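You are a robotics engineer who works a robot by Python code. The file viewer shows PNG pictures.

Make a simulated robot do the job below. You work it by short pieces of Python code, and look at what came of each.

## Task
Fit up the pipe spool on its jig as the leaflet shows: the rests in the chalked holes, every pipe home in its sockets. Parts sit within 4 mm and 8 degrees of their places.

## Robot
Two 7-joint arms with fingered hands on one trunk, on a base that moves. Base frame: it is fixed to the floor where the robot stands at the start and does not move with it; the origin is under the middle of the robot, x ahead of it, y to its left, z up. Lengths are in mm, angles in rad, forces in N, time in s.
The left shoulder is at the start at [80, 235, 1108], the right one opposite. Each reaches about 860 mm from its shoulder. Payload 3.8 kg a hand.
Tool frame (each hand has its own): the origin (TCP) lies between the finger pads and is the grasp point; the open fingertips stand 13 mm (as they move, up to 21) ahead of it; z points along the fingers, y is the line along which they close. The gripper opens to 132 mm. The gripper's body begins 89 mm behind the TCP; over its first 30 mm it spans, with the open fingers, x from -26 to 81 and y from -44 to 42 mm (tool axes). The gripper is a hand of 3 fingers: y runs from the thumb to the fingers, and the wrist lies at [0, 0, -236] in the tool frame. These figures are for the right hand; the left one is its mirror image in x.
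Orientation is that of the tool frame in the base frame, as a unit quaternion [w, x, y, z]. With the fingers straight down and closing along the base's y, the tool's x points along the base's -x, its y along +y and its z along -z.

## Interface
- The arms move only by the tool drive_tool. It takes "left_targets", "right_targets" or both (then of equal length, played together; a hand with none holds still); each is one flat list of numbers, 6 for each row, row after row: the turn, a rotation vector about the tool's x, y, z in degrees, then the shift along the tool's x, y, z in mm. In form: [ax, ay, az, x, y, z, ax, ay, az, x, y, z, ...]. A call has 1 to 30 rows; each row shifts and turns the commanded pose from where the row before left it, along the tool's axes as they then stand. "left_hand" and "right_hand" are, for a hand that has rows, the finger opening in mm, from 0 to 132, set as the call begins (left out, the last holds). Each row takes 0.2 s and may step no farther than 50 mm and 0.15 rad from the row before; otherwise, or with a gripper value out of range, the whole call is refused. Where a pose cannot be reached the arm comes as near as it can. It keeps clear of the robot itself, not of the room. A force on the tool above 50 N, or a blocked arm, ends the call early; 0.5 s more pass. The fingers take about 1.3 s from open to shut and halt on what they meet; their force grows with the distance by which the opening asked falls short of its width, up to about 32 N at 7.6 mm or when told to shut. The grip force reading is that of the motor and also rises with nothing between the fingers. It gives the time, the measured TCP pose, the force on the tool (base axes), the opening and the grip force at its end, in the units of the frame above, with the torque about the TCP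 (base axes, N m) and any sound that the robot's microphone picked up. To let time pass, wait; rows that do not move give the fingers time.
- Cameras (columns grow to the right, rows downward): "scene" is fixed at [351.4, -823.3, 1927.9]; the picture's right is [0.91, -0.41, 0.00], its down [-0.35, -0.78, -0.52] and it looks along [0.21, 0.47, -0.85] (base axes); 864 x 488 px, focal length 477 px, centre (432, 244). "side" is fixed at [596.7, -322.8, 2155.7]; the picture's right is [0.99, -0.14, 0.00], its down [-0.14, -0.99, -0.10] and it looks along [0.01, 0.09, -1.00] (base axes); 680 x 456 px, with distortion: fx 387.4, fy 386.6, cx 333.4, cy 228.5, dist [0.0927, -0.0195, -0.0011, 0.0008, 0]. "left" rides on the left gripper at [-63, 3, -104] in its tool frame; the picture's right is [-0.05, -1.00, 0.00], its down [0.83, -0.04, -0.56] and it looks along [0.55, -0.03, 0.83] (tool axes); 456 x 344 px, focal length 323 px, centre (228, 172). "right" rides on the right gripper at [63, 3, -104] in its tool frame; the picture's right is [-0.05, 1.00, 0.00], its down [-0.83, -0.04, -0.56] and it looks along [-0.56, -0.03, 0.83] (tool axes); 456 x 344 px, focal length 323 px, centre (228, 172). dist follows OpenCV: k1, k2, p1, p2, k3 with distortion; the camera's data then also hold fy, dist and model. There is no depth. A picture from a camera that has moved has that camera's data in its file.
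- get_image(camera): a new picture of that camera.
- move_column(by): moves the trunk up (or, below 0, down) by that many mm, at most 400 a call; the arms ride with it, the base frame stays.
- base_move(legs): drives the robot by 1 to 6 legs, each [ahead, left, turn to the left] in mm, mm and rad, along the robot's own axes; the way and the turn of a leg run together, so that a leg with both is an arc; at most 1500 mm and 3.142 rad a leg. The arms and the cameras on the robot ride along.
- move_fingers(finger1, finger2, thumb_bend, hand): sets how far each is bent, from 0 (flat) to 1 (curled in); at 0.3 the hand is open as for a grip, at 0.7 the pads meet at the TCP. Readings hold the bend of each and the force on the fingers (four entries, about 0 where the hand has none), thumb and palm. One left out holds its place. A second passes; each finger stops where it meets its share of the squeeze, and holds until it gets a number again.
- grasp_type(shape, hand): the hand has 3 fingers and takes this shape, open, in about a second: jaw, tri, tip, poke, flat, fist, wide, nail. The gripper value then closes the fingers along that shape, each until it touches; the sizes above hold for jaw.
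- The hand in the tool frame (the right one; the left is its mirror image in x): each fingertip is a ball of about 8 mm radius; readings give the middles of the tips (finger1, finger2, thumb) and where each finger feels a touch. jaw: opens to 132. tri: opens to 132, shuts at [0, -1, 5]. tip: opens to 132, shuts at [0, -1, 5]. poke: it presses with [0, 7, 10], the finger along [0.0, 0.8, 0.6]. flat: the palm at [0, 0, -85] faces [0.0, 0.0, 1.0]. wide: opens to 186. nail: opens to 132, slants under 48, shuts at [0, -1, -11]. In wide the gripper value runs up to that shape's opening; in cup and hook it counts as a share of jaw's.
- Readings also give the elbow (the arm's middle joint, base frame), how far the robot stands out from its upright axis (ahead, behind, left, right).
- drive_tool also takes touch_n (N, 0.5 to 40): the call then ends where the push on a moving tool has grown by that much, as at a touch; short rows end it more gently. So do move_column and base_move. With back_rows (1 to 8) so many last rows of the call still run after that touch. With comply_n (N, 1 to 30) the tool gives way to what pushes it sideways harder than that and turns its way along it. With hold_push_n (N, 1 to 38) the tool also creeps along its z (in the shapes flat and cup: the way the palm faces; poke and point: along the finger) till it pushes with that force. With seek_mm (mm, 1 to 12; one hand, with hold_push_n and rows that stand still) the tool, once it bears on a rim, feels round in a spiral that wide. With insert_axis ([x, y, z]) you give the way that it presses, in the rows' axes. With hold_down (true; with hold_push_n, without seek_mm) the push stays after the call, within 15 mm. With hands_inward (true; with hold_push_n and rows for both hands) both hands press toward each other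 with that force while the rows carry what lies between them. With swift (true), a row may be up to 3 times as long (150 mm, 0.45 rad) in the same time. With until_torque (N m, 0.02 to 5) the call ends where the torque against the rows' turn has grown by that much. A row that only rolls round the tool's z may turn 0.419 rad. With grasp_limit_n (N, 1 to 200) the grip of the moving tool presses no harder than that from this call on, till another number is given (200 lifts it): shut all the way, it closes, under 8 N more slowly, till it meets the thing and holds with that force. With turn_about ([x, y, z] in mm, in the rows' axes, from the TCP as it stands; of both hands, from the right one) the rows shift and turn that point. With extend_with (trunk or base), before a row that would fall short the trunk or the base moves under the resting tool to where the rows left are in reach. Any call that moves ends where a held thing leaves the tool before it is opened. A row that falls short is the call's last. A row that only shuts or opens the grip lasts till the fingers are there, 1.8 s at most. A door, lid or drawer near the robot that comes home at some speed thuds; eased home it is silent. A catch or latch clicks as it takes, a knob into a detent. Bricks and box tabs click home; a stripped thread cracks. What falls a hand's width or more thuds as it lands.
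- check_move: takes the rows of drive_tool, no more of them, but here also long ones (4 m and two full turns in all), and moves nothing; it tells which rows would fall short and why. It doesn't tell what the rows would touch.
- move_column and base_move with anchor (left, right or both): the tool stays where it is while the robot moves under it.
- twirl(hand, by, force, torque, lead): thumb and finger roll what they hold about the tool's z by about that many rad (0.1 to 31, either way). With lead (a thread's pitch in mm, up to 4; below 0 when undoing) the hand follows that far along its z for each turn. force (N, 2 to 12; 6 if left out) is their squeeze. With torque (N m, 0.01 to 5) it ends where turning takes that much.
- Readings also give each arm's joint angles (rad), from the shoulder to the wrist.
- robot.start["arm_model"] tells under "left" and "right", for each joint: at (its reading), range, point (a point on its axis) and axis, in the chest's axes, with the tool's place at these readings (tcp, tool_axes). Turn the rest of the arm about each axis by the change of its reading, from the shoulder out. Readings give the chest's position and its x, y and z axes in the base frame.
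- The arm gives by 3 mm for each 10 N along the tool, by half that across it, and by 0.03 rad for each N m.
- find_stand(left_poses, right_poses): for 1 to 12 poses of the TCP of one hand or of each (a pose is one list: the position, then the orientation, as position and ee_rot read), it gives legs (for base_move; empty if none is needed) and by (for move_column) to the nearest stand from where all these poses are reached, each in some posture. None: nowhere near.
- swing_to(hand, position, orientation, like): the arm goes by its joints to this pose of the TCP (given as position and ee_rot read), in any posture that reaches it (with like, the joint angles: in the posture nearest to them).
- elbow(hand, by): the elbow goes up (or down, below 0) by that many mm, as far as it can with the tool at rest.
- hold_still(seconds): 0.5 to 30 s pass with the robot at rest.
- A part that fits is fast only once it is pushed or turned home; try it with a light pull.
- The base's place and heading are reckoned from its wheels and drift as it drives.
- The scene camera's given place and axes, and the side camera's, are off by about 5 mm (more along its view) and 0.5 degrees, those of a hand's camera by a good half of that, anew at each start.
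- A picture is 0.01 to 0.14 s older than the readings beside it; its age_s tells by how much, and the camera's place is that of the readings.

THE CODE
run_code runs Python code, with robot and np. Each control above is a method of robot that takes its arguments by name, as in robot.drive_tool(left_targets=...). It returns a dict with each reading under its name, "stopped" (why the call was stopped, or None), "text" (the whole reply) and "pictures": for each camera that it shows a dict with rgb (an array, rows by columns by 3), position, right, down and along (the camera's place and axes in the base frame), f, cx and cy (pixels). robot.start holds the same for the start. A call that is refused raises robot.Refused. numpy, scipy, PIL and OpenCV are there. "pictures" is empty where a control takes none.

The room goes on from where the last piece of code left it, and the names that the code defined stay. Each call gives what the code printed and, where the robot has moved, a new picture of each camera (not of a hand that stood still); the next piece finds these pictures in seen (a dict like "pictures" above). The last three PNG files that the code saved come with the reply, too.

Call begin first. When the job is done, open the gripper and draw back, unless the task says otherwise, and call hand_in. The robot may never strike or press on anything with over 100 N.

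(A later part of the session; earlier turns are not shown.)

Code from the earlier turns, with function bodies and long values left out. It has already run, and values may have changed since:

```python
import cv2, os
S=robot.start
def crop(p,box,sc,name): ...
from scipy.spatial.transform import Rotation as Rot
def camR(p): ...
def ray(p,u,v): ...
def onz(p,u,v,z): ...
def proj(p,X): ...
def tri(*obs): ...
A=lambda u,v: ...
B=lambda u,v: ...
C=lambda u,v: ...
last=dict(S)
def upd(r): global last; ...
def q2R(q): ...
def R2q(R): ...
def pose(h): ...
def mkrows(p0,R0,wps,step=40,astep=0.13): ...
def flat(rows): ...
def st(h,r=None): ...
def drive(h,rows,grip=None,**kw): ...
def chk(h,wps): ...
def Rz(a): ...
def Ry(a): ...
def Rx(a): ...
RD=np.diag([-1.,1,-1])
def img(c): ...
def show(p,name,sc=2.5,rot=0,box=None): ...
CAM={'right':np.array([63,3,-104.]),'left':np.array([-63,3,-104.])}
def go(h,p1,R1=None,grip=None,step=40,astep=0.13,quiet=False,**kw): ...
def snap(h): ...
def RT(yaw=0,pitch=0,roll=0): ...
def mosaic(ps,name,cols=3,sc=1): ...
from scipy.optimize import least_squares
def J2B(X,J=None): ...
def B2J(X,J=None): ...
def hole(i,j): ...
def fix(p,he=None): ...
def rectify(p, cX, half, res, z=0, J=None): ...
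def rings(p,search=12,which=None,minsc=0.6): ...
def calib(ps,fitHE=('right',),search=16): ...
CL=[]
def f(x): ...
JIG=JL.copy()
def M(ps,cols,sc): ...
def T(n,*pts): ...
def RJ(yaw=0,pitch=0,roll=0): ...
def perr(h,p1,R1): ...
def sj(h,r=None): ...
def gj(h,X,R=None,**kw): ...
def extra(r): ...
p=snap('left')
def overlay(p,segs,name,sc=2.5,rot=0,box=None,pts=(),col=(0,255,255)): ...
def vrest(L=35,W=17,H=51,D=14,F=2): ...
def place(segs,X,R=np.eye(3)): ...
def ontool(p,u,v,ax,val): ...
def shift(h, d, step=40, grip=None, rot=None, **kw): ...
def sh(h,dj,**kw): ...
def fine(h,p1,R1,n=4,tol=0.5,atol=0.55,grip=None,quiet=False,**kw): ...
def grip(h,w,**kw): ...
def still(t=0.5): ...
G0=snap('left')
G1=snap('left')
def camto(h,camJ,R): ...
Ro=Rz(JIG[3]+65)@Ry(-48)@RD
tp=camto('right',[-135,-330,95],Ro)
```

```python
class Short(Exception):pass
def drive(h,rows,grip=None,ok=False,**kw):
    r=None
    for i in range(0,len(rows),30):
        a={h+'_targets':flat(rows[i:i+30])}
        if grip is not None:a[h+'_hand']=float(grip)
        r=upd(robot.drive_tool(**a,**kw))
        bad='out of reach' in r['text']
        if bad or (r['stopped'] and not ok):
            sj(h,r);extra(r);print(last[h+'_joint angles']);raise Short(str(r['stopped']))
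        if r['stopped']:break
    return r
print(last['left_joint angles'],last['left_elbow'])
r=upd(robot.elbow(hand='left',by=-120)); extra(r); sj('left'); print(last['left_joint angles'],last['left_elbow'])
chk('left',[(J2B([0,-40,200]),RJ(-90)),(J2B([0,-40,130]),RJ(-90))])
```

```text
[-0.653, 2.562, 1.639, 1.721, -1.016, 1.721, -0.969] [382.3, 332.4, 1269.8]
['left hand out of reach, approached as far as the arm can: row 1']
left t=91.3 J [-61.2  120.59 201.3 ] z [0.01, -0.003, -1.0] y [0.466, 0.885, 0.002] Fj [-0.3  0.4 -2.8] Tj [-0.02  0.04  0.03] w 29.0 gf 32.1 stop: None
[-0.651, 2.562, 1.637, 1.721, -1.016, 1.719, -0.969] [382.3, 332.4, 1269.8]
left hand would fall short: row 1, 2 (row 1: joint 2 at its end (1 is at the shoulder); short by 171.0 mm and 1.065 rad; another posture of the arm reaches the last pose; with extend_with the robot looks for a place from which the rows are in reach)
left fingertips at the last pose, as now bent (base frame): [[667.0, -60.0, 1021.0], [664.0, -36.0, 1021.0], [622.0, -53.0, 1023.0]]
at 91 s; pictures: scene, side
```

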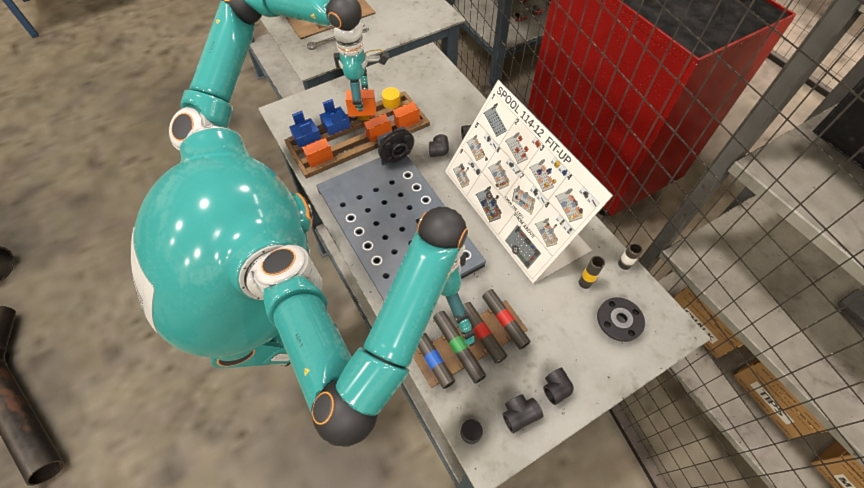

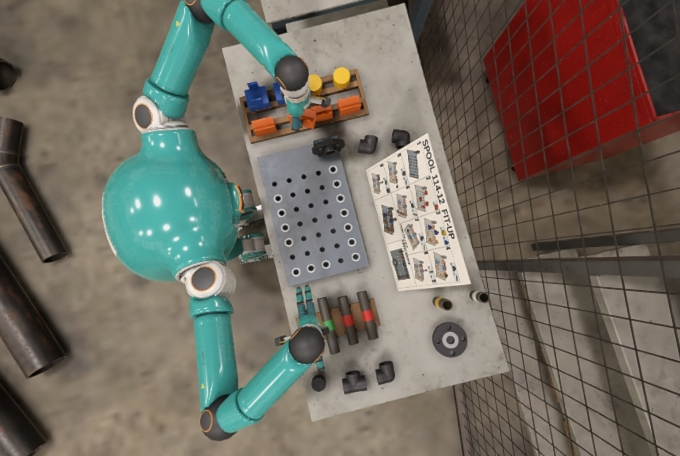

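```python
AM=S['arm_model']
def chest():
    return np.array(last['chest position'],float),np.array(last['chest axes'],float).T
def fk(h,q,ch=None):
    m=AM[h];R=np.eye(3);t=np.zeros(3);pts=[]
    for i in range(7):
        p=np.array(m['point'][i]);a=np.array(m['axis'][i]);a=a/np.linalg.norm(a)
        pts.append(R@p+t)
        Ri=Rot.from_rotvec(a*(q[i]-m['at'][i])).as_matrix()
        t=t+R@(p-Ri@p);R=R@Ri
    cp,cR=ch or chest()
    return cp+cR@(R@np.array(m['tcp'])+t), cR@R@np.array(m['tool_axes']).T, [cp+cR@x for x in pts]
def ik(h,p,R,q0,w=0.02,ch=None):
    rg=np.array(AM[h]['range'])
    def f(q):
        a,b,_=fk(h,q,ch);return np.r_[a-p,200*Rot.from_matrix(b@R.T).as_rotvec(),w*50*(q-q0)]
    s=least_squares(f,np.clip(q0,rg[:,0]+.06,rg[:,1]-.06),bounds=(rg[:,0]+.05,rg[:,1]-.05))
    return s.x,np.linalg.norm(s.fun[:6])
q=np.array(last['left_joint angles']);print(fk('left',q)[0],pose('left')[0])
qn=np.array([2.4,1.1,-1.4,1.6,-1.1,1.8,-0.9])
for X,R in [([-120,20,230],RJ(-30)),([-100,-40,200],RJ(-90)),([-61,120,230],RJ(-28))]:
    q1,e=ik('left',J2B(X),R,qn);print(q1,e)
    for t in np.linspace(0,1,7):
        a,b,pts=fk('left',q+(q1-q)*t);print('  ',B2J(a),b[:,2],B2J(pts[3]))
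```

```text
[ 567.36  103.75 1096.4 ] [ 566.1  103.4 1097. ]
[ 2.52  1.01 -1.32  1.89 -0.9   1.7  -0.61] 0.0030101844521007604
   [-59.91 120.81 200.7 ] [ 0.01 -0.   -1.  ] [-219.88  368.41  374.93]
   [-60.16 238.95 264.25] [ 0.19  0.04 -0.98] [-312.92  425.89  400.99]
   [-76.74 313.9  270.8 ] [ 0.28 -0.11 -0.95] [-365.64  480.21  352.63]
   [-67.49 301.28 239.84] [ 0.27 -0.36 -0.89] [-341.    505.11  281.64]
   [-53.34 205.16 225.42] [ 0.11 -0.51 -0.85] [-256.82  481.14  253.92]
   [-77.09  87.43 230.75] [-0.05 -0.38 -0.92] [-176.81  408.97  303.82]
   [-120.   20.  230.] [-0. -0. -1.] [-167.3   310.03  410.57]
[ 2.37  0.79 -1.19  1.77 -1.06  1.74 -1.56] 0.003772354322813251
   [-59.91 120.81 200.7 ] [ 0.01 -0.   -1.  ] [-219.88  368.41  374.93]
   [-54.27 254.21 264.96] [ 0.2   0.03 -0.98] [-315.21  434.52  392.35]
   [-66.99 338.26 261.48] [ 0.3  -0.14 -0.94] [-364.13  490.93  330.87]
   [-46.93 319.99 216.5 ] [ 0.28 -0.41 -0.87] [-328.51  509.08  247.31]
   [-21.   201.45 196.52] [ 0.1  -0.56 -0.82] [-229.83  469.21  212.67]
   [-45.51  53.25 204.29] [-0.08 -0.42 -0.9 ] [-137.94  374.54  262.33]
   [-100.  -40.  200.] [-0.  0. -1.] [-122.59  251.08  371.7 ]
[ 2.43  1.24 -1.34  1.83 -0.99  1.8  -0.87] 0.0018985136556218902
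   [-59.91 120.81 200.7 ] [ 0.01 -0.   -1.  ] [-219.88  368.41  374.93]
   [-57.16 238.62 260.67] [ 0.16  0.09 -0.98] [-306.51  417.25  406.37]
   [-75.82 325.33 272.34] [ 0.24 -0.   -0.97] [-364.05  467.91  372.18]
   [-73.47 340.82 240.15] [ 0.24 -0.21 -0.95] [-358.65  499.52  310.34]
   [-51.66 280.29 212.59] [ 0.14 -0.36 -0.92] [-296.25  494.54  274.1 ]
   [-45.31 186.49 212.49] [ 0.01 -0.3  -0.96] [-221.42  449.22  299.39]
   [-61. 120. 230.] [-0. -0. -1.] [-190.38  376.29  382.49]
at 91 s; pictures: none, as the robot has not moved
```

```python
q1,e=ik('left',J2B([-100,-20,220]),RJ(-70),qn)
r=upd(robot.swing_to(hand='left',position=[float(v) for v in J2B([-100,-20,220])],orientation=R2q(RJ(-70)),like=[float(v) for v in q1]));extra(r);sj('left',r);print(last['left_joint angles'])
gj('left',[0,-50,180],RJ(-90))
gj('left',[0,-50,130],RJ(-90))
tp=camto('right',[-165,-380,95],Ro); print(B2J(tp))
go('right',tp+[0,0,80],Ro);go('right',tp,Ro);still()
O1=snap('right');G2=snap('left');show(O1,'a.png',2.5,180)
print(last['right_joint angles'])
```

```text
Traceback (most recent call last):
  File "code23", line 3, in <module>
    r=upd(robot.swing_to(hand='left',position=[float(v) for v in J2B([-100,-20,220])],orientation=R2q(RJ(-70)),like=[float(v) for v in q1]));extra(r);sj('left',r);print(last['left_joint angles'])
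          ~~~~~~~~~~~~~~^^^^^^^^^^^^^^^^^^^^^^^^^^^^^^^^^^^^^^^^^^^^^^^^^^^^^^^^^^^^^^^^^^^^^^^^^^^^^^^^^^^^^^^^^^^^^^^^^^^^^^^^^^^^^^^^^^^
Refused: it found no way there; nothing moved
at 91 s; pictures: scene, side
```

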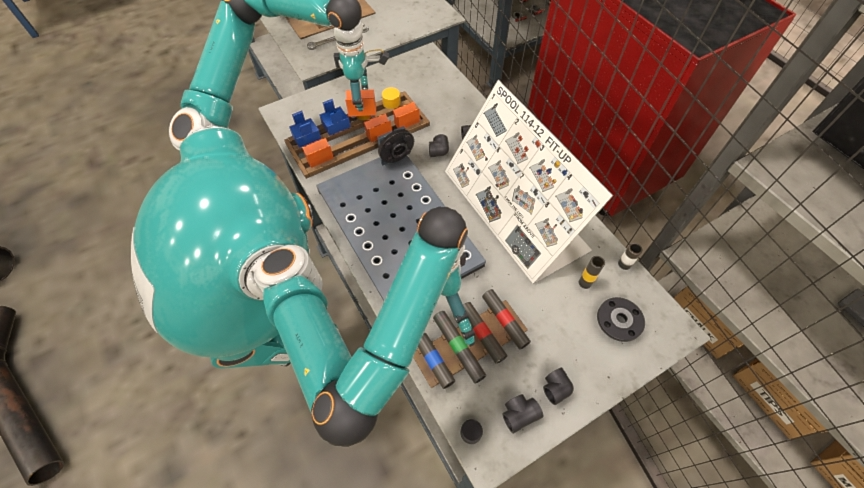

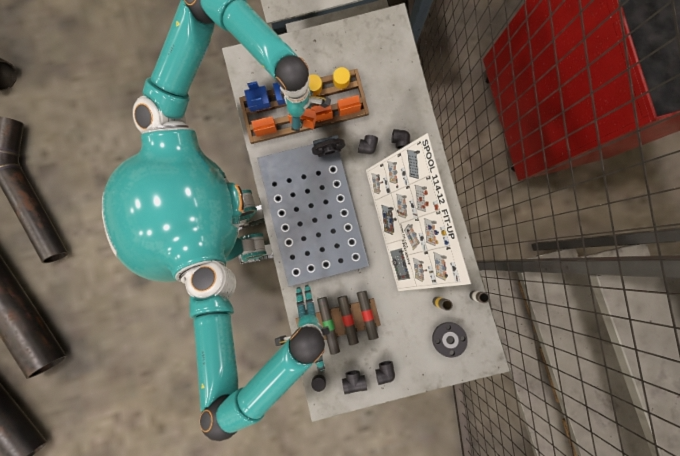

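```python
gj('left',[-70,330,220],RJ(-10)); q=np.array(last['left_joint angles']);print(q)
X=[-70,250,220];R=RJ(-10)
q1,e=ik('left',J2B(X),R,qn);print(q1,e)
for t in np.linspace(0,1,7):
    a,b,pts=fk('left',q+(q1-q)*t);print('  ',B2J(a),b[:,2],B2J(pts[3]))
```

```text
left t=93.1 J [-70.96 330.75 218.4 ] z [0.001, -0.004, -1.0] y [0.176, 0.984, -0.004] Fj [-0.2  0.4 -2.6] Tj [-0.02  0.    0.02] w 29.5 gf 32.1 stop: None
[-0.6   2.13  1.52  1.66 -1.11  1.91 -1.15]
[ 2.4   1.58 -1.4   1.89 -1.04  1.87 -0.85] 0.00339588756876785
   [-70.99 331.35 218.34] [-0. -0. -1.] [-313.46  466.26  342.9 ]
   [-87.96 367.4  228.17] [ 0.05  0.01 -1.  ] [-347.79  480.23  342.66]
   [-95.88 383.86 217.84] [ 0.08 -0.05 -1.  ] [-362.66  494.9   321.22]
   [-89.   370.49 200.08] [ 0.08 -0.13 -0.99] [-350.3   502.59  296.54]
   [-74.71 331.26 191.25] [ 0.04 -0.18 -0.98] [-317.09  497.8   288.16]
   [-66.16 283.7  198.56] [ 0.01 -0.14 -0.99] [-281.21  479.81  308.18]
   [-70. 250. 220.] [-0. -0. -1.] [-264.86  453.19  355.34]
at 93 s; pictures: scene, left, side
```

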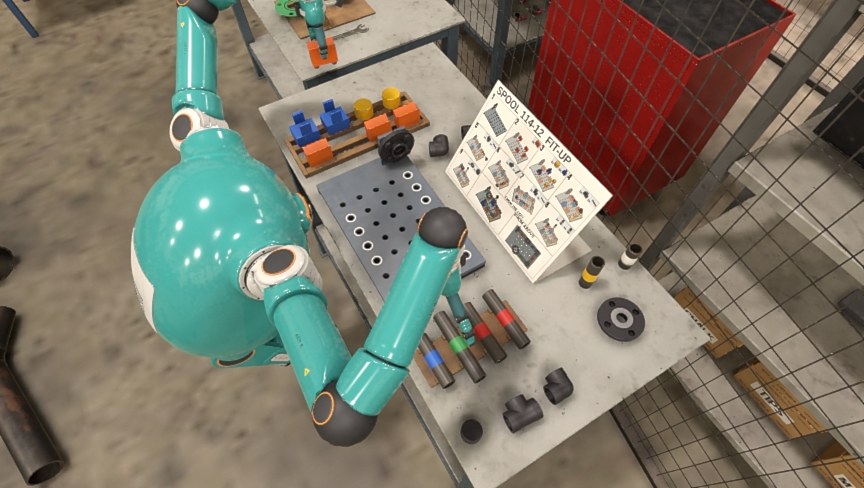

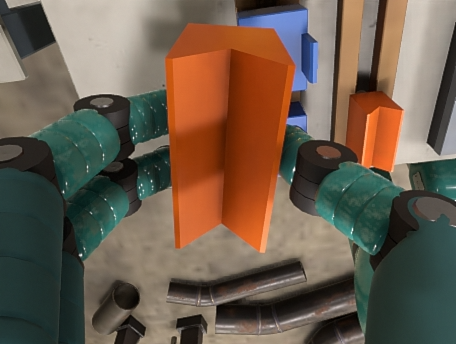

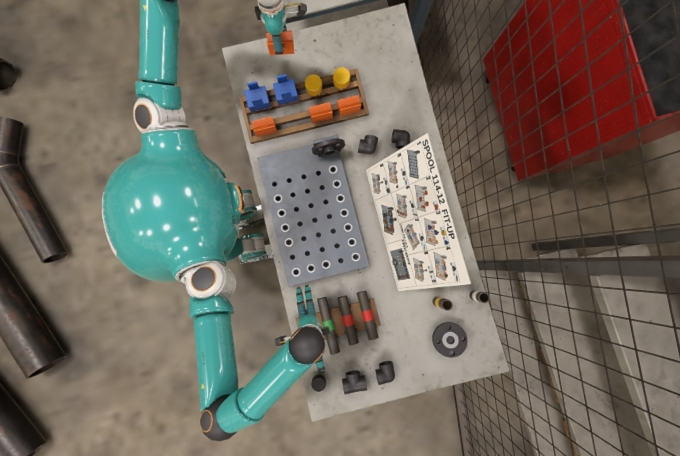

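```python
r=upd(robot.swing_to(hand='left',position=[float(v) for v in J2B(X)],orientation=R2q(R),like=[float(v) for v in q1]));extra(r);sj('left',r);print(last['left_joint angles'])
gj('left',[-20,-50,210],RJ(-90))
gj('left',[0,-50,130],RJ(-90))
tp=camto('right',[-165,-380,95],Ro); print(B2J(tp))
go('right',tp+[0,0,80],Ro);go('right',tp,Ro);still()
O1=snap('right');G2=snap('left');show(O1,'a.png',2.5,180)
print(last['right_joint angles'])
```

```text
Traceback (most recent call last):
  File "code25", line 2, in <module>
    r=upd(robot.swing_to(hand='left',position=[float(v) for v in J2B(X)],orientation=R2q(R),like=[float(v) for v in q1]));extra(r);sj('left',r);print(last['left_joint angles'])
          ~~~~~~~~~~~~~~^^^^^^^^^^^^^^^^^^^^^^^^^^^^^^^^^^^^^^^^^^^^^^^^^^^^^^^^^^^^^^^^^^^^^^^^^^^^^^^^^^^^^^^^^^^^^^^^
Refused: it found no way there; nothing moved
at 93 s; pictures: scene, side
```

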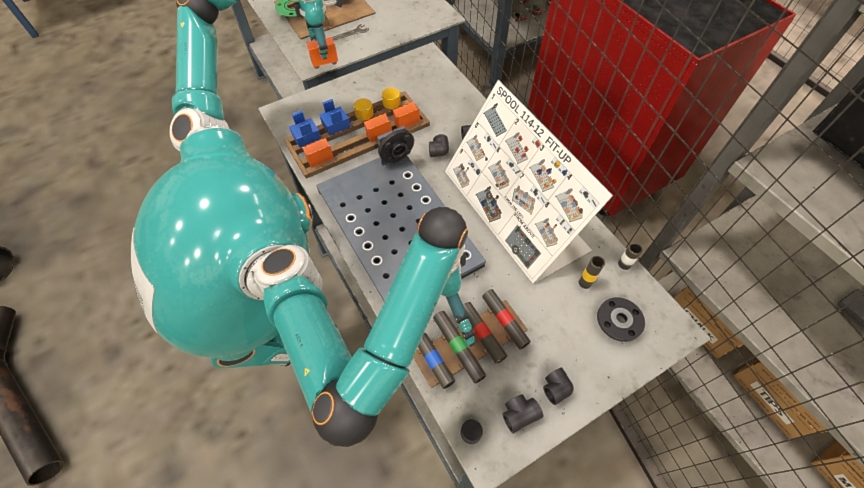

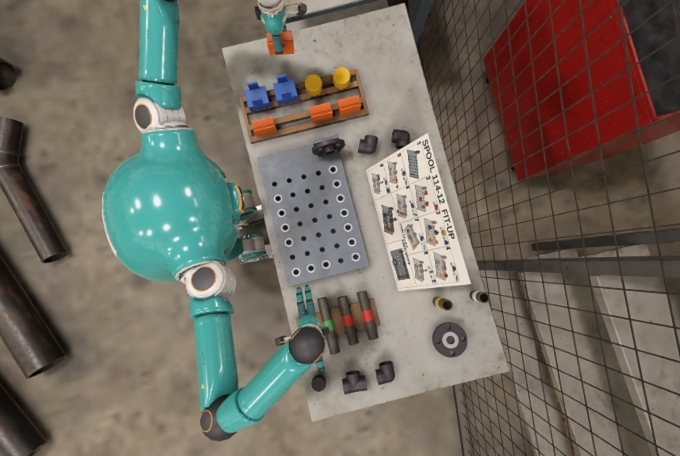

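```python
def swing(h,p,R,like=None):
    a=dict(hand=h,position=[float(v) for v in p],orientation=R2q(R))
    if like is not None:a['like']=[float(v) for v in like]
    r=upd(robot.swing_to(**a));extra(r);sj(h,r);print(last[h+'_joint angles']);return r
for X,R,lk in [([-70,330,220],RJ(-10),[2.2,1.6,-1.2,1.7,-1.1,1.9,-1]),([-40,250,200],RJ(-10,20),[2.0,1.3,-1.1,1.8,-1.2,1.7,-1]),([-20,150,200],RJ(-30),qn),([-60,330,200],RJ(-10,35),[1.3,1.3,-0.5,1.8,-1.2,1.5,-1])]:
    q1,e=ik('left',J2B(X),R,np.array(lk));print(X,q1,e)
    try:
        swing('left',J2B(X),R,q1);break
    except robot.Refused as ex: print('refused',ex)
```

```text
[-70, 330, 220] [ 2.23  1.72 -1.26  1.81 -1.12  1.96 -1.07] 0.0023393917447320834
refused it found no way there; nothing moved
[-40, 250, 200] [ 2.05  1.69 -1.01  2.13 -1.31  1.67 -0.77] 0.004244640015997223
refused it found no way there; nothing moved
[-20, 150, 200] [ 2.34  1.26 -1.38  1.76 -1.09  1.77 -1.05] 0.001835671605163301
refused it found no way there; nothing moved
[-60, 330, 200] [ 0.82  1.43  0.51  2.25 -1.61  1.96 -0.95] 0.014316517690172401
[]
left t=96.4 J [-61.29 329.94 197.9 ] z [0.569, 0.0, -0.823] y [0.14, 0.985, 0.097] Fj [ 0.4 -0.2 -3.4] Tj [-0.01  0.05  0.01] w 29.2 gf 32.3 stop: None
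[0.679, 1.538, 0.567, 2.241, -1.56, 1.827, -0.953]
at 96 s; pictures: scene, left, side
```

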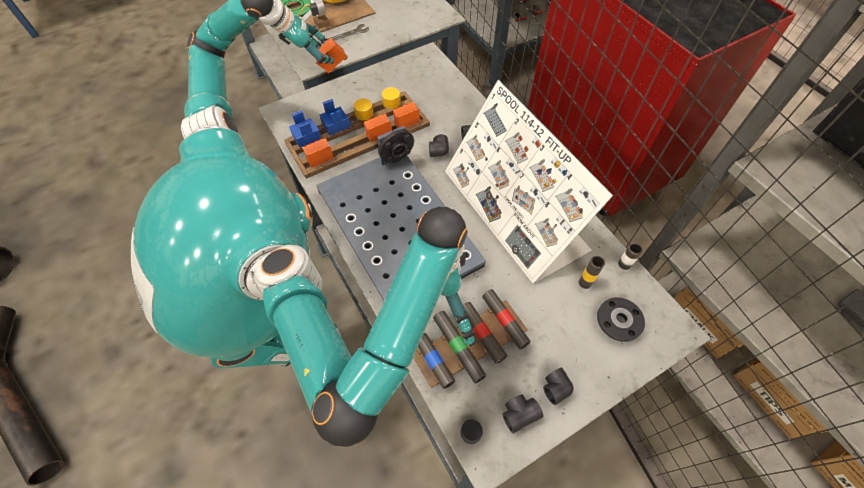

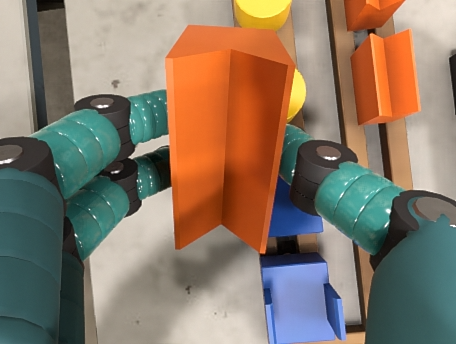

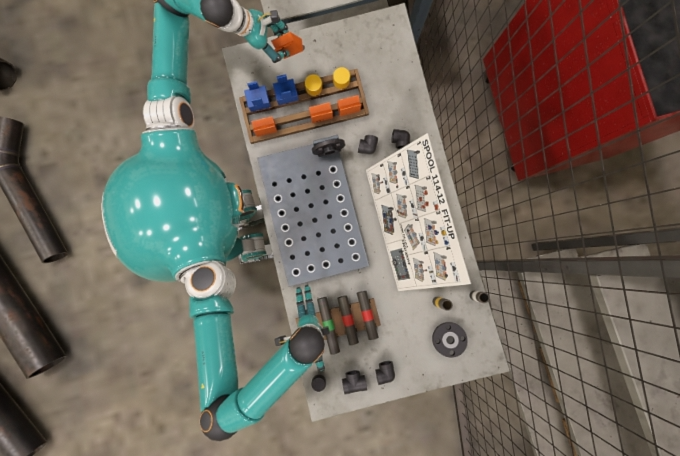

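```python
gj('left',[30,200,210],RJ(-20,20));print(last['left_joint angles'])
gj('left',[-20,-50,210],RJ(-90));print(last['left_joint angles'])
gj('left',[0,-50,130],RJ(-90))
tp=camto('right',[-165,-380,95],Ro); print(B2J(tp))
go('right',tp+[0,0,80],Ro);go('right',tp,Ro);still()
O1=snap('right');G2=snap('left');show(O1,'a.png',2.5,180)
print(last['right_joint angles'])
```

```text
left t=98.2 J [ 30.84 199.63 212.3 ] z [0.343, 0.004, -0.939] y [0.322, 0.939, 0.121] Fj [-0.7  0.9 -3.4] Tj [-0.01  0.   -0.02] w 29.2 gf 31.8 stop: None
[-0.04, 2.538, 0.74, 1.728, -0.969, 1.21, -1.194]
left t=99.8 J [ 14.9  124.28 211.6 ] z [0.253, -0.046, -0.966] y [0.646, 0.751, 0.133] Fj [ 0.2 -0.5 -1.7] Tj [-0.01 -0.01  0.03] w 29.2 gf 31.4 stop: None
['left hand out of reach, approached as far as the arm can: row 4 (row 4: joint 2 at its end (1 is at the shoulder); short by 25.0 mm and 0.122 rad)', "left joints allow a turn about the tool's z of: [1.571, -4.189]"]
[-0.642, 2.56, 1.595, 1.653, -1.21, 1.557, -1.299]
Traceback (most recent call last):
  File "code27", line 3, in <module>
    gj('left',[-20,-50,210],RJ(-90));print(last['left_joint angles'])
    ~~^^^^^^^^^^^^^^^^^^^^^^^^^^^^^^
  File "code17", line 18, in gj
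    r=go(h,J2B(X),R,quiet=True,**kw); sj(h,r); return r
  File "code7", line 4, in go
    r=drive(h,mkrows(p,R,[(p1,R1)],step,astep),grip,**kw)
  File "code21", line 11, in drive
    sj(h,r);extra(r);print(last[h+'_joint angles']);raise Short(str(r['stopped']))
                                                    ^^^^^^^^^^^^^^^^^^^^^^^^^^^^^^
Short: None
at 100 s; pictures: scene, left, side
```

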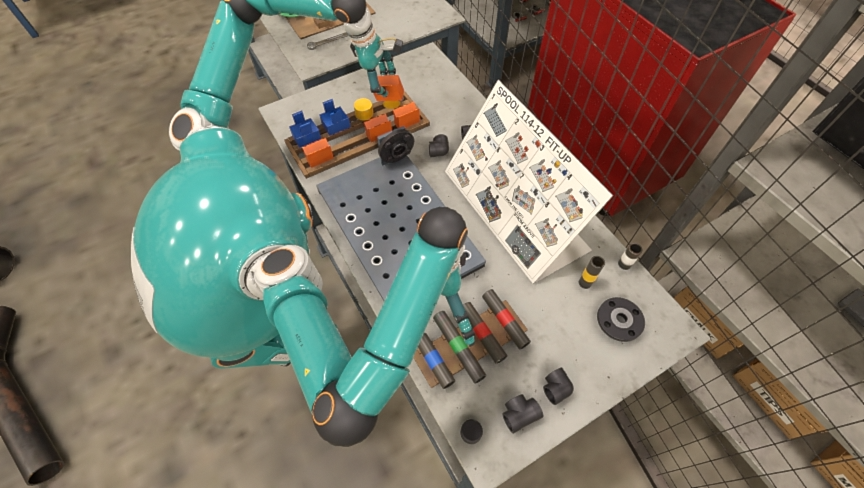

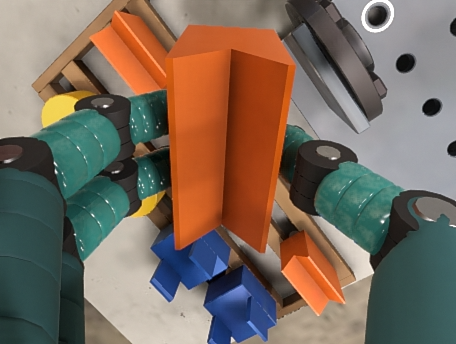

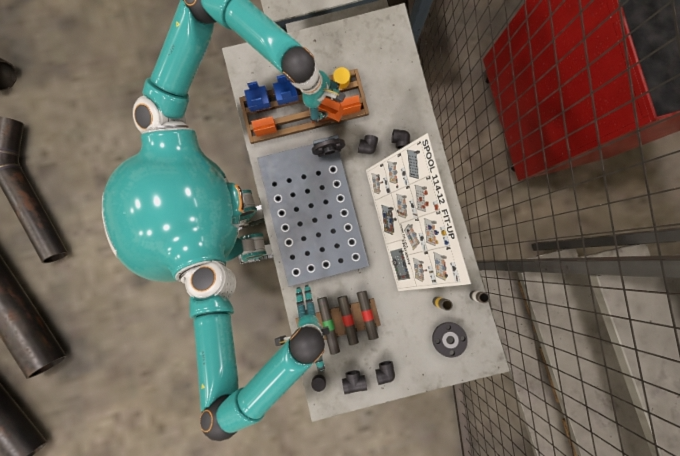

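```python
gj('left',[-70,330,220],RJ(-10)); print(last['left_joint angles'])
swing('left',J2B([-60,330,200]),RJ(-10,35),[0.82,1.43,0.51,2.25,-1.61,1.96,-0.95])
q=np.array(last['left_joint angles'])
for X,R,lk in [([-20,60,200],RJ(-45,10),[2.1,1.0,-1.0,1.8,-1.2,1.7,-1]),([30,150,200],RJ(-30,30),[1.7,1.0,-0.6,1.9,-1.4,1.7,-1])]:
    q1,e=ik('left',J2B(X),R,np.array(lk));print(X,q1,e)
    print([B2J(fk('left',q+(q1-q)*t)[0]).round() for t in np.linspace(0,1,6)])
    try:
        swing('left',J2B(X),R,q1);break
    except robot.Refused as ex: print('refused',ex)
```

```text
left t=101.5 J [-70.35 329.88 220.2 ] z [-0.004, 0.001, -1.0] y [0.177, 0.984, -0.0] Fj [-0.7 -0.8 -3.8] Tj [0.   0.01 0.01] w 29.2 gf 32.0 stop: None
[-0.565, 2.138, 1.489, 1.637, -1.103, 1.916, -1.152]
[]
left t=104.6 J [-59.54 331.27 199.3 ] z [0.571, 0.004, -0.821] y [0.139, 0.985, 0.101] Fj [ 0.6  0.  -3.7] Tj [0.03 0.03 0.02] w 28.9 gf 32.1 stop: None
[0.682, 1.531, 0.564, 2.246, -1.569, 1.834, -0.951]
[-20, 60, 200] [ 2.18  1.02 -1.07  1.83 -1.32  1.83 -1.01] 0.0008674581227507365
[array([-62., 331., 200.]), array([-37., 282., 183.]), array([-19., 218., 177.]), array([-13., 152., 180.]), array([-15.,  96., 188.]), array([-20.,  60., 200.])]
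[]
left t=108.2 J [-19.46  60.22 198.5 ] z [0.177, -0.004, -0.984] y [0.694, 0.71, 0.121] Fj [-0.  -0.1 -3.2] Tj [-0.02  0.02  0.  ] w 28.9 gf 32.0 stop: None
[2.238, 1.047, -1.131, 1.84, -1.285, 1.785, -1.014]
at 108 s; pictures: scene, left, side
```

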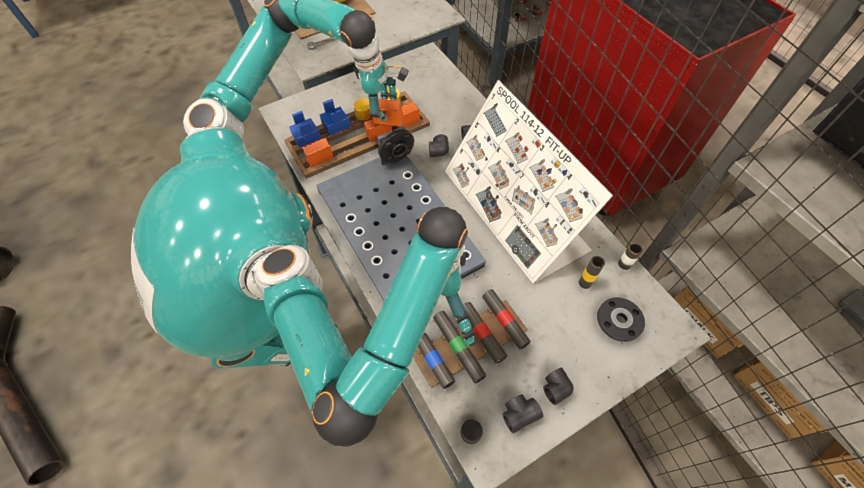

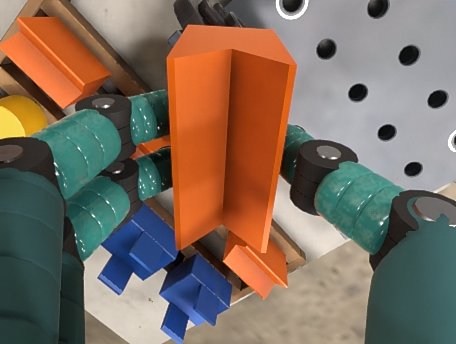

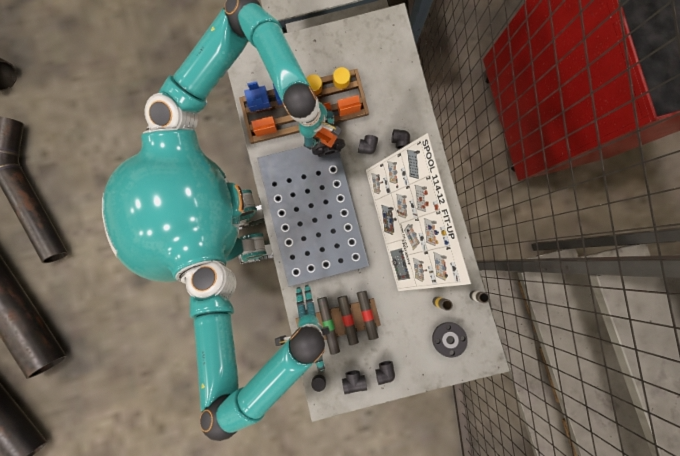

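```python
gj('left',[-20,-50,200],RJ(-90));print(last['left_joint angles'])
gj('left',[0,-50,130],RJ(-90))
tp=camto('right',[-165,-380,95],Ro); print(B2J(tp))
go('right',tp+[0,0,80],Ro);go('right',tp,Ro);still()
O1=snap('right');G2=snap('left');show(O1,'a.png',2.5,180)
print(last['right_joint angles'])
```

```text
left t=110.0 J [-20.48 -51.28 202.  ] z [0.002, 0.004, -1.0] y [1.0, -0.007, 0.002] Fj [ 0.2 -0.6 -4. ] Tj [-0.01 -0.02  0.01] w 28.9 gf 31.9 stop: None
[2.327, 0.688, -1.216, 1.456, -1.185, 1.812, -1.801]
left t=110.9 J [ -1.45 -48.15 128.8 ] z [0.0, 0.0, -1.0] y [1.0, 0.003, 0.0] Fj [ 0.2  0.5 -2.9] Tj [ 0.03 -0.02 -0.01] w 28.9 gf 32.3 stop: None
[-111.8  -273.02   72.23]
right t=113.4 pos [ 557.2 -293.9 1047.2] z [0.244, 0.702, -0.669] y [-0.946, 0.325, -0.003] F [-0.8, 0.2, 0.1] T [0.03, -0.01, -0.02] w 185.4 gf 0.0 stop: None
right t=114.3 pos [ 555.6 -293.4  968.3] z [0.241, 0.707, -0.665] y [-0.946, 0.326, 0.004] F [-0.4, 1.3, 0.2] T [0.01, 0.02, 0.01] w 185.4 gf 0.1 stop: None
[2.021, 2.208, -1.723, 2.459, 2.299, -0.658, -2.402]
at 115 s; pictures: scene, right, left, side, a.png
```

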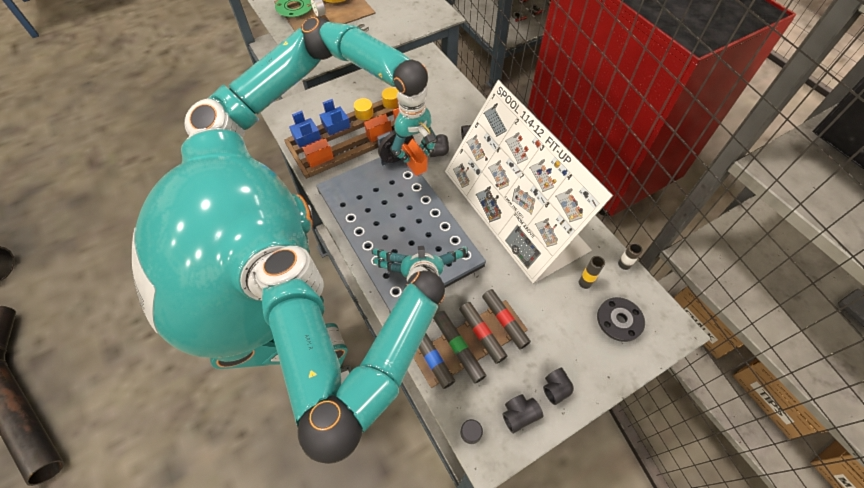

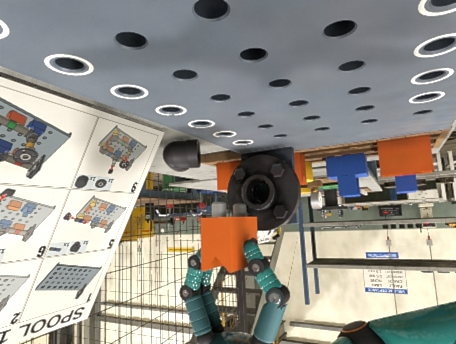

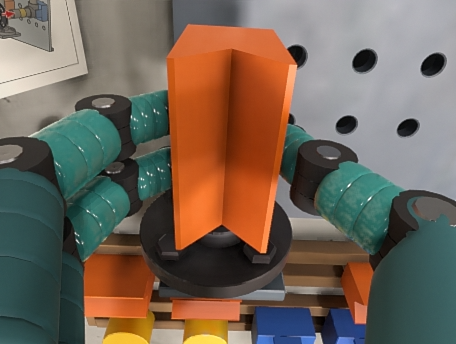

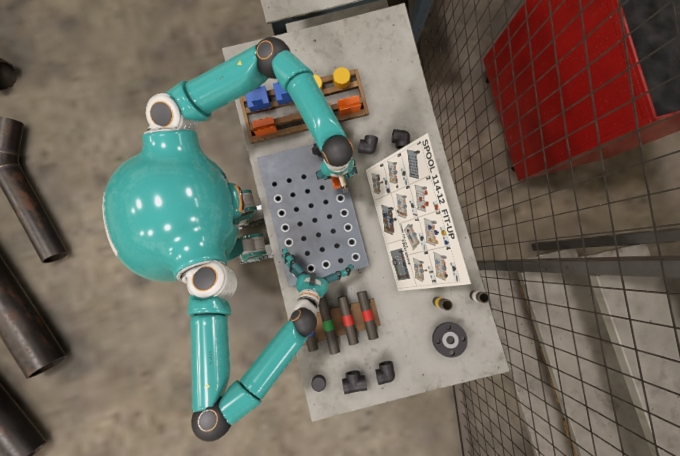

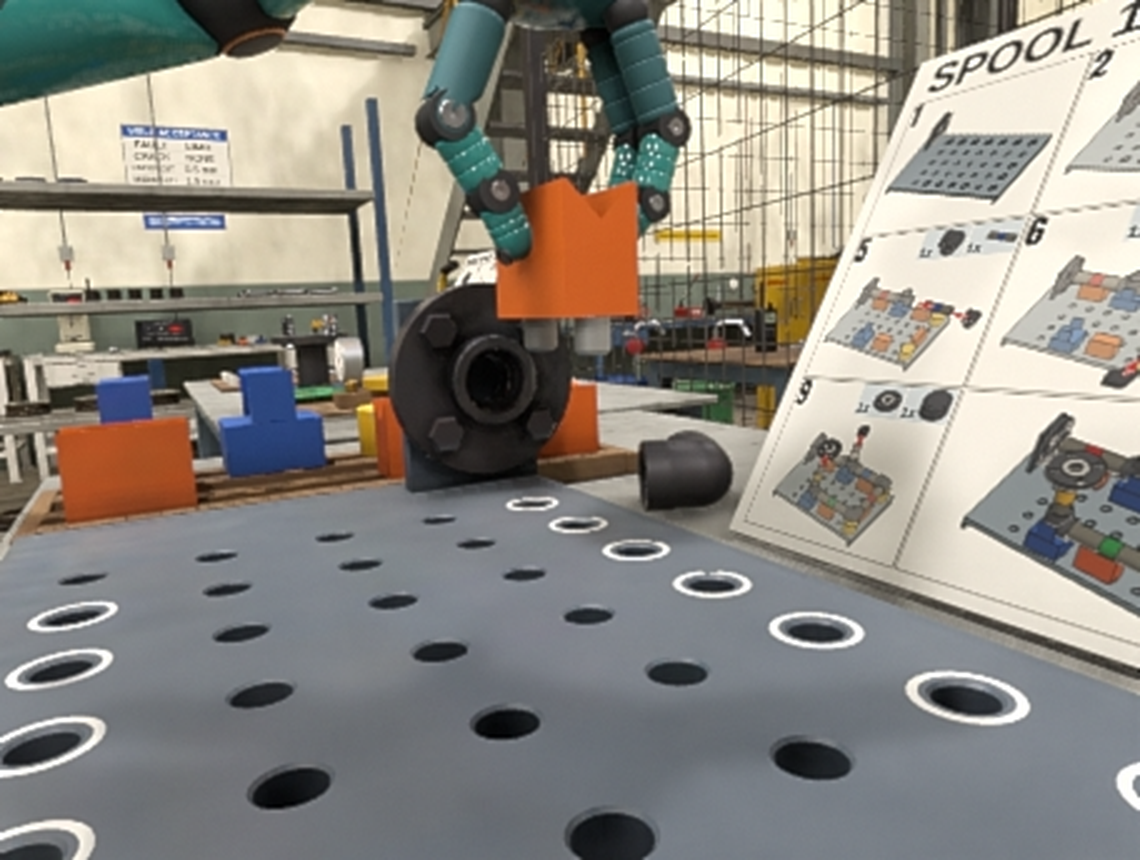

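```python
def circ(c,r,ax=2,n=24,a0=0,a1=360,R=None):
    t=np.radians(np.linspace(a0,a1,n+1));P=np.zeros((n+1,3));i,j=[(1,2),(2,0),(0,1)][ax]
    P[:,i]=r*np.cos(t);P[:,j]=r*np.sin(t)
    if R is not None:P=P@R.T
    return P+np.array(c,float)
def samp(segs,counts=None,ds=3.):
    P=[];Tn=[];C=[];k=0
    for s in segs:
        s=np.asarray(s,float)
        for a,b in zip(s[:-1],s[1:]):
            L=np.linalg.norm(b-a)
            n=max(1,int(L/ds)) if counts is None else counts[k];k+=1;C.append(n)
            t=(np.arange(n)+.5)/n
            P.append(a+np.outer(t,b-a));Tn.append(np.tile((b-a)/max(L,1e-9),(n,1)))
    return np.vstack(P),np.vstack(Tn),C
def prep(p):
    if '_f' not in p:
        rgb=p['rgb'].astype(np.float32)
        p['_f']=cv2.GaussianBlur(np.sqrt(rgb+4)*16,(0,0),0.7)
        r,g,b=cv2.GaussianBlur(rgb,(0,0),1).transpose(2,0,1)
        p['_m']=cv2.dilate(((g>r*1.25+4)&(b>r*1.1)&(g>b*0.93)).astype(np.uint8),np.ones((5,5),np.uint8))
    return p['_f'],p['_m']
def search(p,uv,nr,k,pol=0,thr=5,mask=None):
    F,Mk=prep(p);s=np.arange(-k-1,k+1.01,0.25)
    X=(uv[:,None,:]+nr[:,None,:]*s[None,:,None]-0.5).astype(np.float32)
    V=cv2.remap(F,X[...,0],X[...,1],cv2.INTER_LINEAR,borderMode=cv2.BORDER_REPLICATE)
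    D=(V[:,8:]-V[:,:-8])/2;s=s[4:-4]
    G=np.linalg.norm(D,axis=2) if pol==0 else np.maximum(pol*D.sum(2)/1.73,0)
    Gw=G*np.exp(-0.5*(s/(k*0.8))**2)
    i=np.argmax(Gw,1);ar=np.arange(len(i))
    for _ in range(6):
        i=np.clip(i,1,len(s)-2);i=i+(G[ar,i+1]>G[ar,i])*1-((G[ar,i-1]>G[ar,i])&(G[ar,i+1]<=G[ar,i]))*1
    ok=(i>0)&(i<len(s)-1)&(G[ar,i]>thr)
    H,W=Mk.shape;ins=(uv[:,0]>3)&(uv[:,0]<W-3)&(uv[:,1]>3)&(uv[:,1]<H-3)
    ui=np.clip(uv.astype(int),0,[W-1,H-1]);ok&=ins&(Mk[ui[:,1],ui[:,0]]==0)
    if mask is not None: ok&=mask[ui[:,1],ui[:,0]]==0
    return s[i],ok,G[ar,i]
def efit(model,x0,sig,ks=(6,4,2.5,2),ds=2.5,thr=5,quiet=False):
    # model(x)-> list of (picture,camera,segs(base frame),polarity,mask)
    x=np.array(x0,float);x0=x.copy();sig=np.array(sig,float)
    for k in ks:
        dat=[]
        for p,q,segs,pol,mask in model(x):
            P,Tn,C=samp(segs,None,ds);uv=proj(q,P);t=proj(q,P+Tn*0.1)-uv
            fs=np.linalg.norm(t,axis=1);t/=fs[:,None]+1e-9;nr=np.c_[t[:,1],-t[:,0]]
            s,ok,g=search(p,np.clip(uv,-50,2000),nr,k,pol,thr,mask);ok&=((P-q['position'])@q['along']>20)
            dat.append((C,ok,(uv+nr*s[:,None])[ok],nr[ok],np.minimum(g[ok]/15,1)))
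        def f(x):
            e=[]
            for (p,q,segs,pol,mask),(C,ok,tg,nr,w) in zip(model(x),dat):
                if ok.any(): e.append(w*((proj(q,samp(segs,C)[0][ok])-tg)*nr).sum(1))
            return np.concatenate(e+[[]])
        def g(x):
            e=f(x);c=max(0.5,k/4);return np.r_[np.sign(e)*c*np.sqrt(np.log1p((e/c)**2)),(x-x0)/sig*1.5]
        s=least_squares(g,x,x_scale=sig,diff_step=None,max_nfev=15);x=s.x
    e=f(x)
    if not quiet: print('  fit n=%d med|e|=%.2f inl=%.2f'%(len(e),np.median(np.abs(e)) if len(e) else -1,np.mean(np.abs(e)<1) if len(e) else 0),x)
    return x
def RV(v): return Rot.from_rotvec(np.radians(v)).as_matrix()
def moved(q,x,piv):
    # camera moved by x[:3] (mm) and turned by x[3:6] (deg) about piv, base axes
    q=dict(q);R=RV(x[3:6]);q['position']=piv+R@(np.array(q['position'])-piv)+x[:3]
    for a in('right','down','along'):q[a]=R@np.array(q[a])
    return q
def colmask(p,kinds='oby',d=9):
    hsv=cv2.cvtColor(cv2.GaussianBlur(p['rgb'],(0,0),1),cv2.COLOR_RGB2HSV).astype(int)
    m=(hsv[...,1]>120)&(hsv[...,2]>45)
    return cv2.dilate(m.astype(np.uint8),np.ones((d,d),np.uint8))
USED=set()
HR=8.2
def locate(p,ks=(8,5,3,2),sig=(4,4,3,.6,.6,.8),mask=None,quiet=False):
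    q=fix(p);piv=p['tp'] if 'tp' in p else np.array(q['position'])
    prep(p);mk=colmask(p) if mask is None else (colmask(p)|mask)
    vis=[]
    for i in range(7):
        for j in range(5):
            c=J2B(hole(i,j));uv=proj(q,c)[0]
            if (i,j) not in USED and (c-q['position'])@q['along']>30 and 0<uv[0]<p['rgb'].shape[1] and 0<uv[1]<p['rgb'].shape[0] and not mk[int(uv[1]),int(uv[0])]:vis.append((i,j))
    if not vis: print('no holes');return q
    hs=[J2B(circ(hole(*ij),HR,n=16)) for ij in vis]
    x=efit(lambda x:[(p,moved(q,x,piv),hs,1,mk)],np.zeros(6),sig,ks,ds=4,quiet=quiet)
    q2=moved(q,x,piv);q2['corr']=x;q2['vis']=vis
    if 'tp' in p:q2['tp']=p['tp']+x[:3];q2['tR']=RV(x[3:6])@p['tR']
    return q2
def holesegs(): return [J2B(circ(hole(i,j),HR)) for i in range(7) for j in range(5)]
# hole radius from the calibration views
for p in (CL[1],CL[5]):
    q=fix(p)
    efit(lambda x:[(p,moved(q,x,p['tp']),[J2B(circ(hole(i,j),x[6],n=16)) for i in range(6) for j in range(1,4)],1,None)],[0,0,0,0,0,0,8],[4,4,3,.6,.6,.8,1],ds=4)
q=locate(G2);print(q['vis']); overlay(q,holesegs(),'a.png',2)
qo=locate(O1,ks=(10,8,5,3,2),sig=(6,6,5,1,1,1.5)); overlay(qo,holesegs(),'b.png',2,180)
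```

```text
fit n=6 med|e|=0.35 inl=1.00 [ 0.83  1.18 -0.56  0.1  -0.07  0.07  7.9 ]
  fit n=10 med|e|=0.21 inl=1.00 [ 0.71  1.18 -0.04  0.07 -0.05 -0.11  8.35]
  fit n=8 med|e|=1.35 inl=0.38 [ 3.46 -2.27 -1.34 -0.12 -0.27  0.17]
[(0, 2), (0, 3), (1, 2), (1, 3)]
  fit n=186 med|e|=0.46 inl=0.83 [-0.01 -4.02 -0.29  0.71  0.56  0.61]
at 115 s; pictures: a.png, b.png
```

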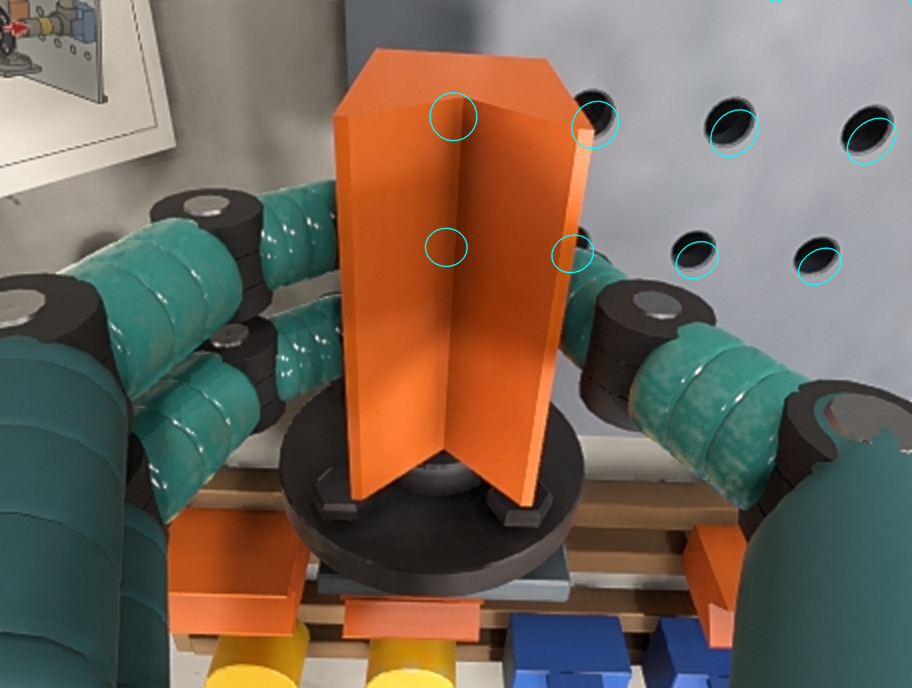

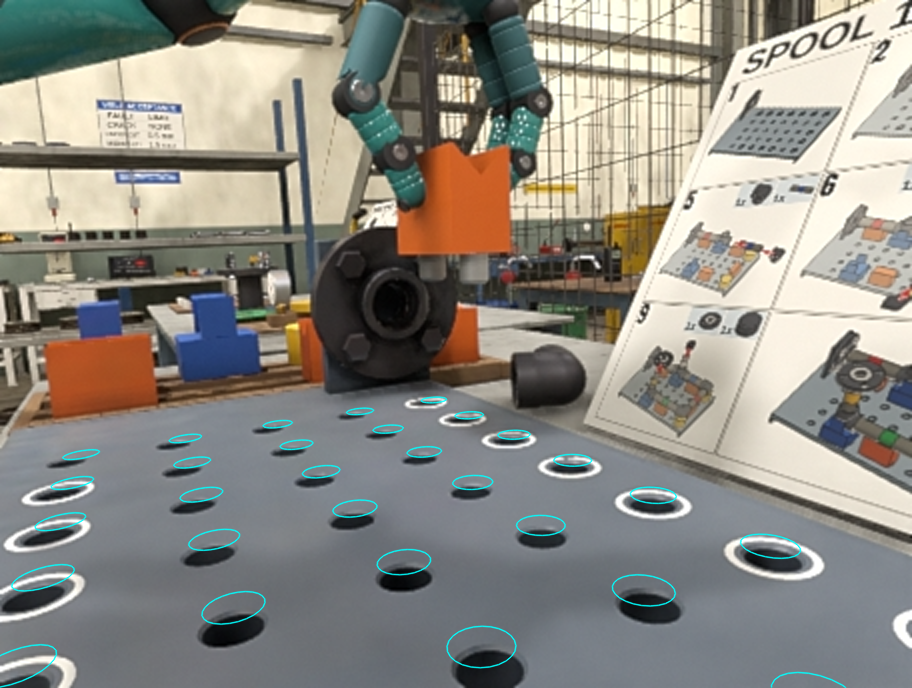

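```python
def locate(p,ks=(8,5,3,2),sig=(4,4,3,.6,.6,.8),mask=None,quiet=False,q=None):
    q=q or fix(p);piv=p['tp'] if 'tp' in p else np.array(q['position'])
    prep(p);mk=colmask(p) if mask is None else (colmask(p)|mask)
    vis=[]
    for i in range(7):
        for j in range(5):
            c=J2B(hole(i,j));uv=proj(q,c)[0]
            if (i,j) not in USED and (c-q['position'])@q['along']>30 and 0<uv[0]<p['rgb'].shape[1] and 0<uv[1]<p['rgb'].shape[0] and not mk[int(uv[1]),int(uv[0])]:vis.append((i,j))
    if not vis: print('no holes');return q
    hs=[J2B(circ(hole(*ij),HR,n=16))[::-1] for ij in vis]
    x=efit(lambda x:[(p,moved(q,x,piv),hs,1,mk)],np.zeros(6),sig,ks,ds=4,quiet=quiet)
    q2=moved(q,x,piv);q2['corr']=x;q2['vis']=vis
    if 'tp' in p:q2['tp']=p['tp']+x[:3];q2['tR']=RV(x[3:6])@p['tR']
    return q2
for p in (CL[1],CL[5]):
    q=fix(p)
    efit(lambda x:[(p,moved(q,x,p['tp']),[J2B(circ(hole(i,j),x[6],n=16)) for i in range(6) for j in range(1,4)],-1,None)],[0,0,0,0,0,0,8],[4,4,3,.6,.6,.8,1],ds=4)
HR=8.0
q=locate(G2);print(q['vis']); overlay(q,holesegs(),'a.png',2)
qo=locate(O1,ks=(10,8,5,3,2),sig=(6,6,5,1,1,1.5)); overlay(qo,holesegs(),'b.png',2,180)
```

```text
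fit n=283 med|e|=0.24 inl=0.95 [ 0.62 -0.21  1.52  0.13 -0.07 -0.04  8.2 ]
  fit n=283 med|e|=0.25 inl=0.95 [-0.19  0.01  1.68  0.04 -0.    0.02  8.28]
  fit n=64 med|e|=0.23 inl=1.00 [ 1.42  0.17  0.25 -0.01 -0.01 -0.03]
[(0, 2), (0, 3), (1, 2), (1, 3)]
  fit n=427 med|e|=0.28 inl=0.94 [-1.21  0.56  4.7   0.02  0.57 -0.88]
at 115 s; pictures: a.png, b.png
```

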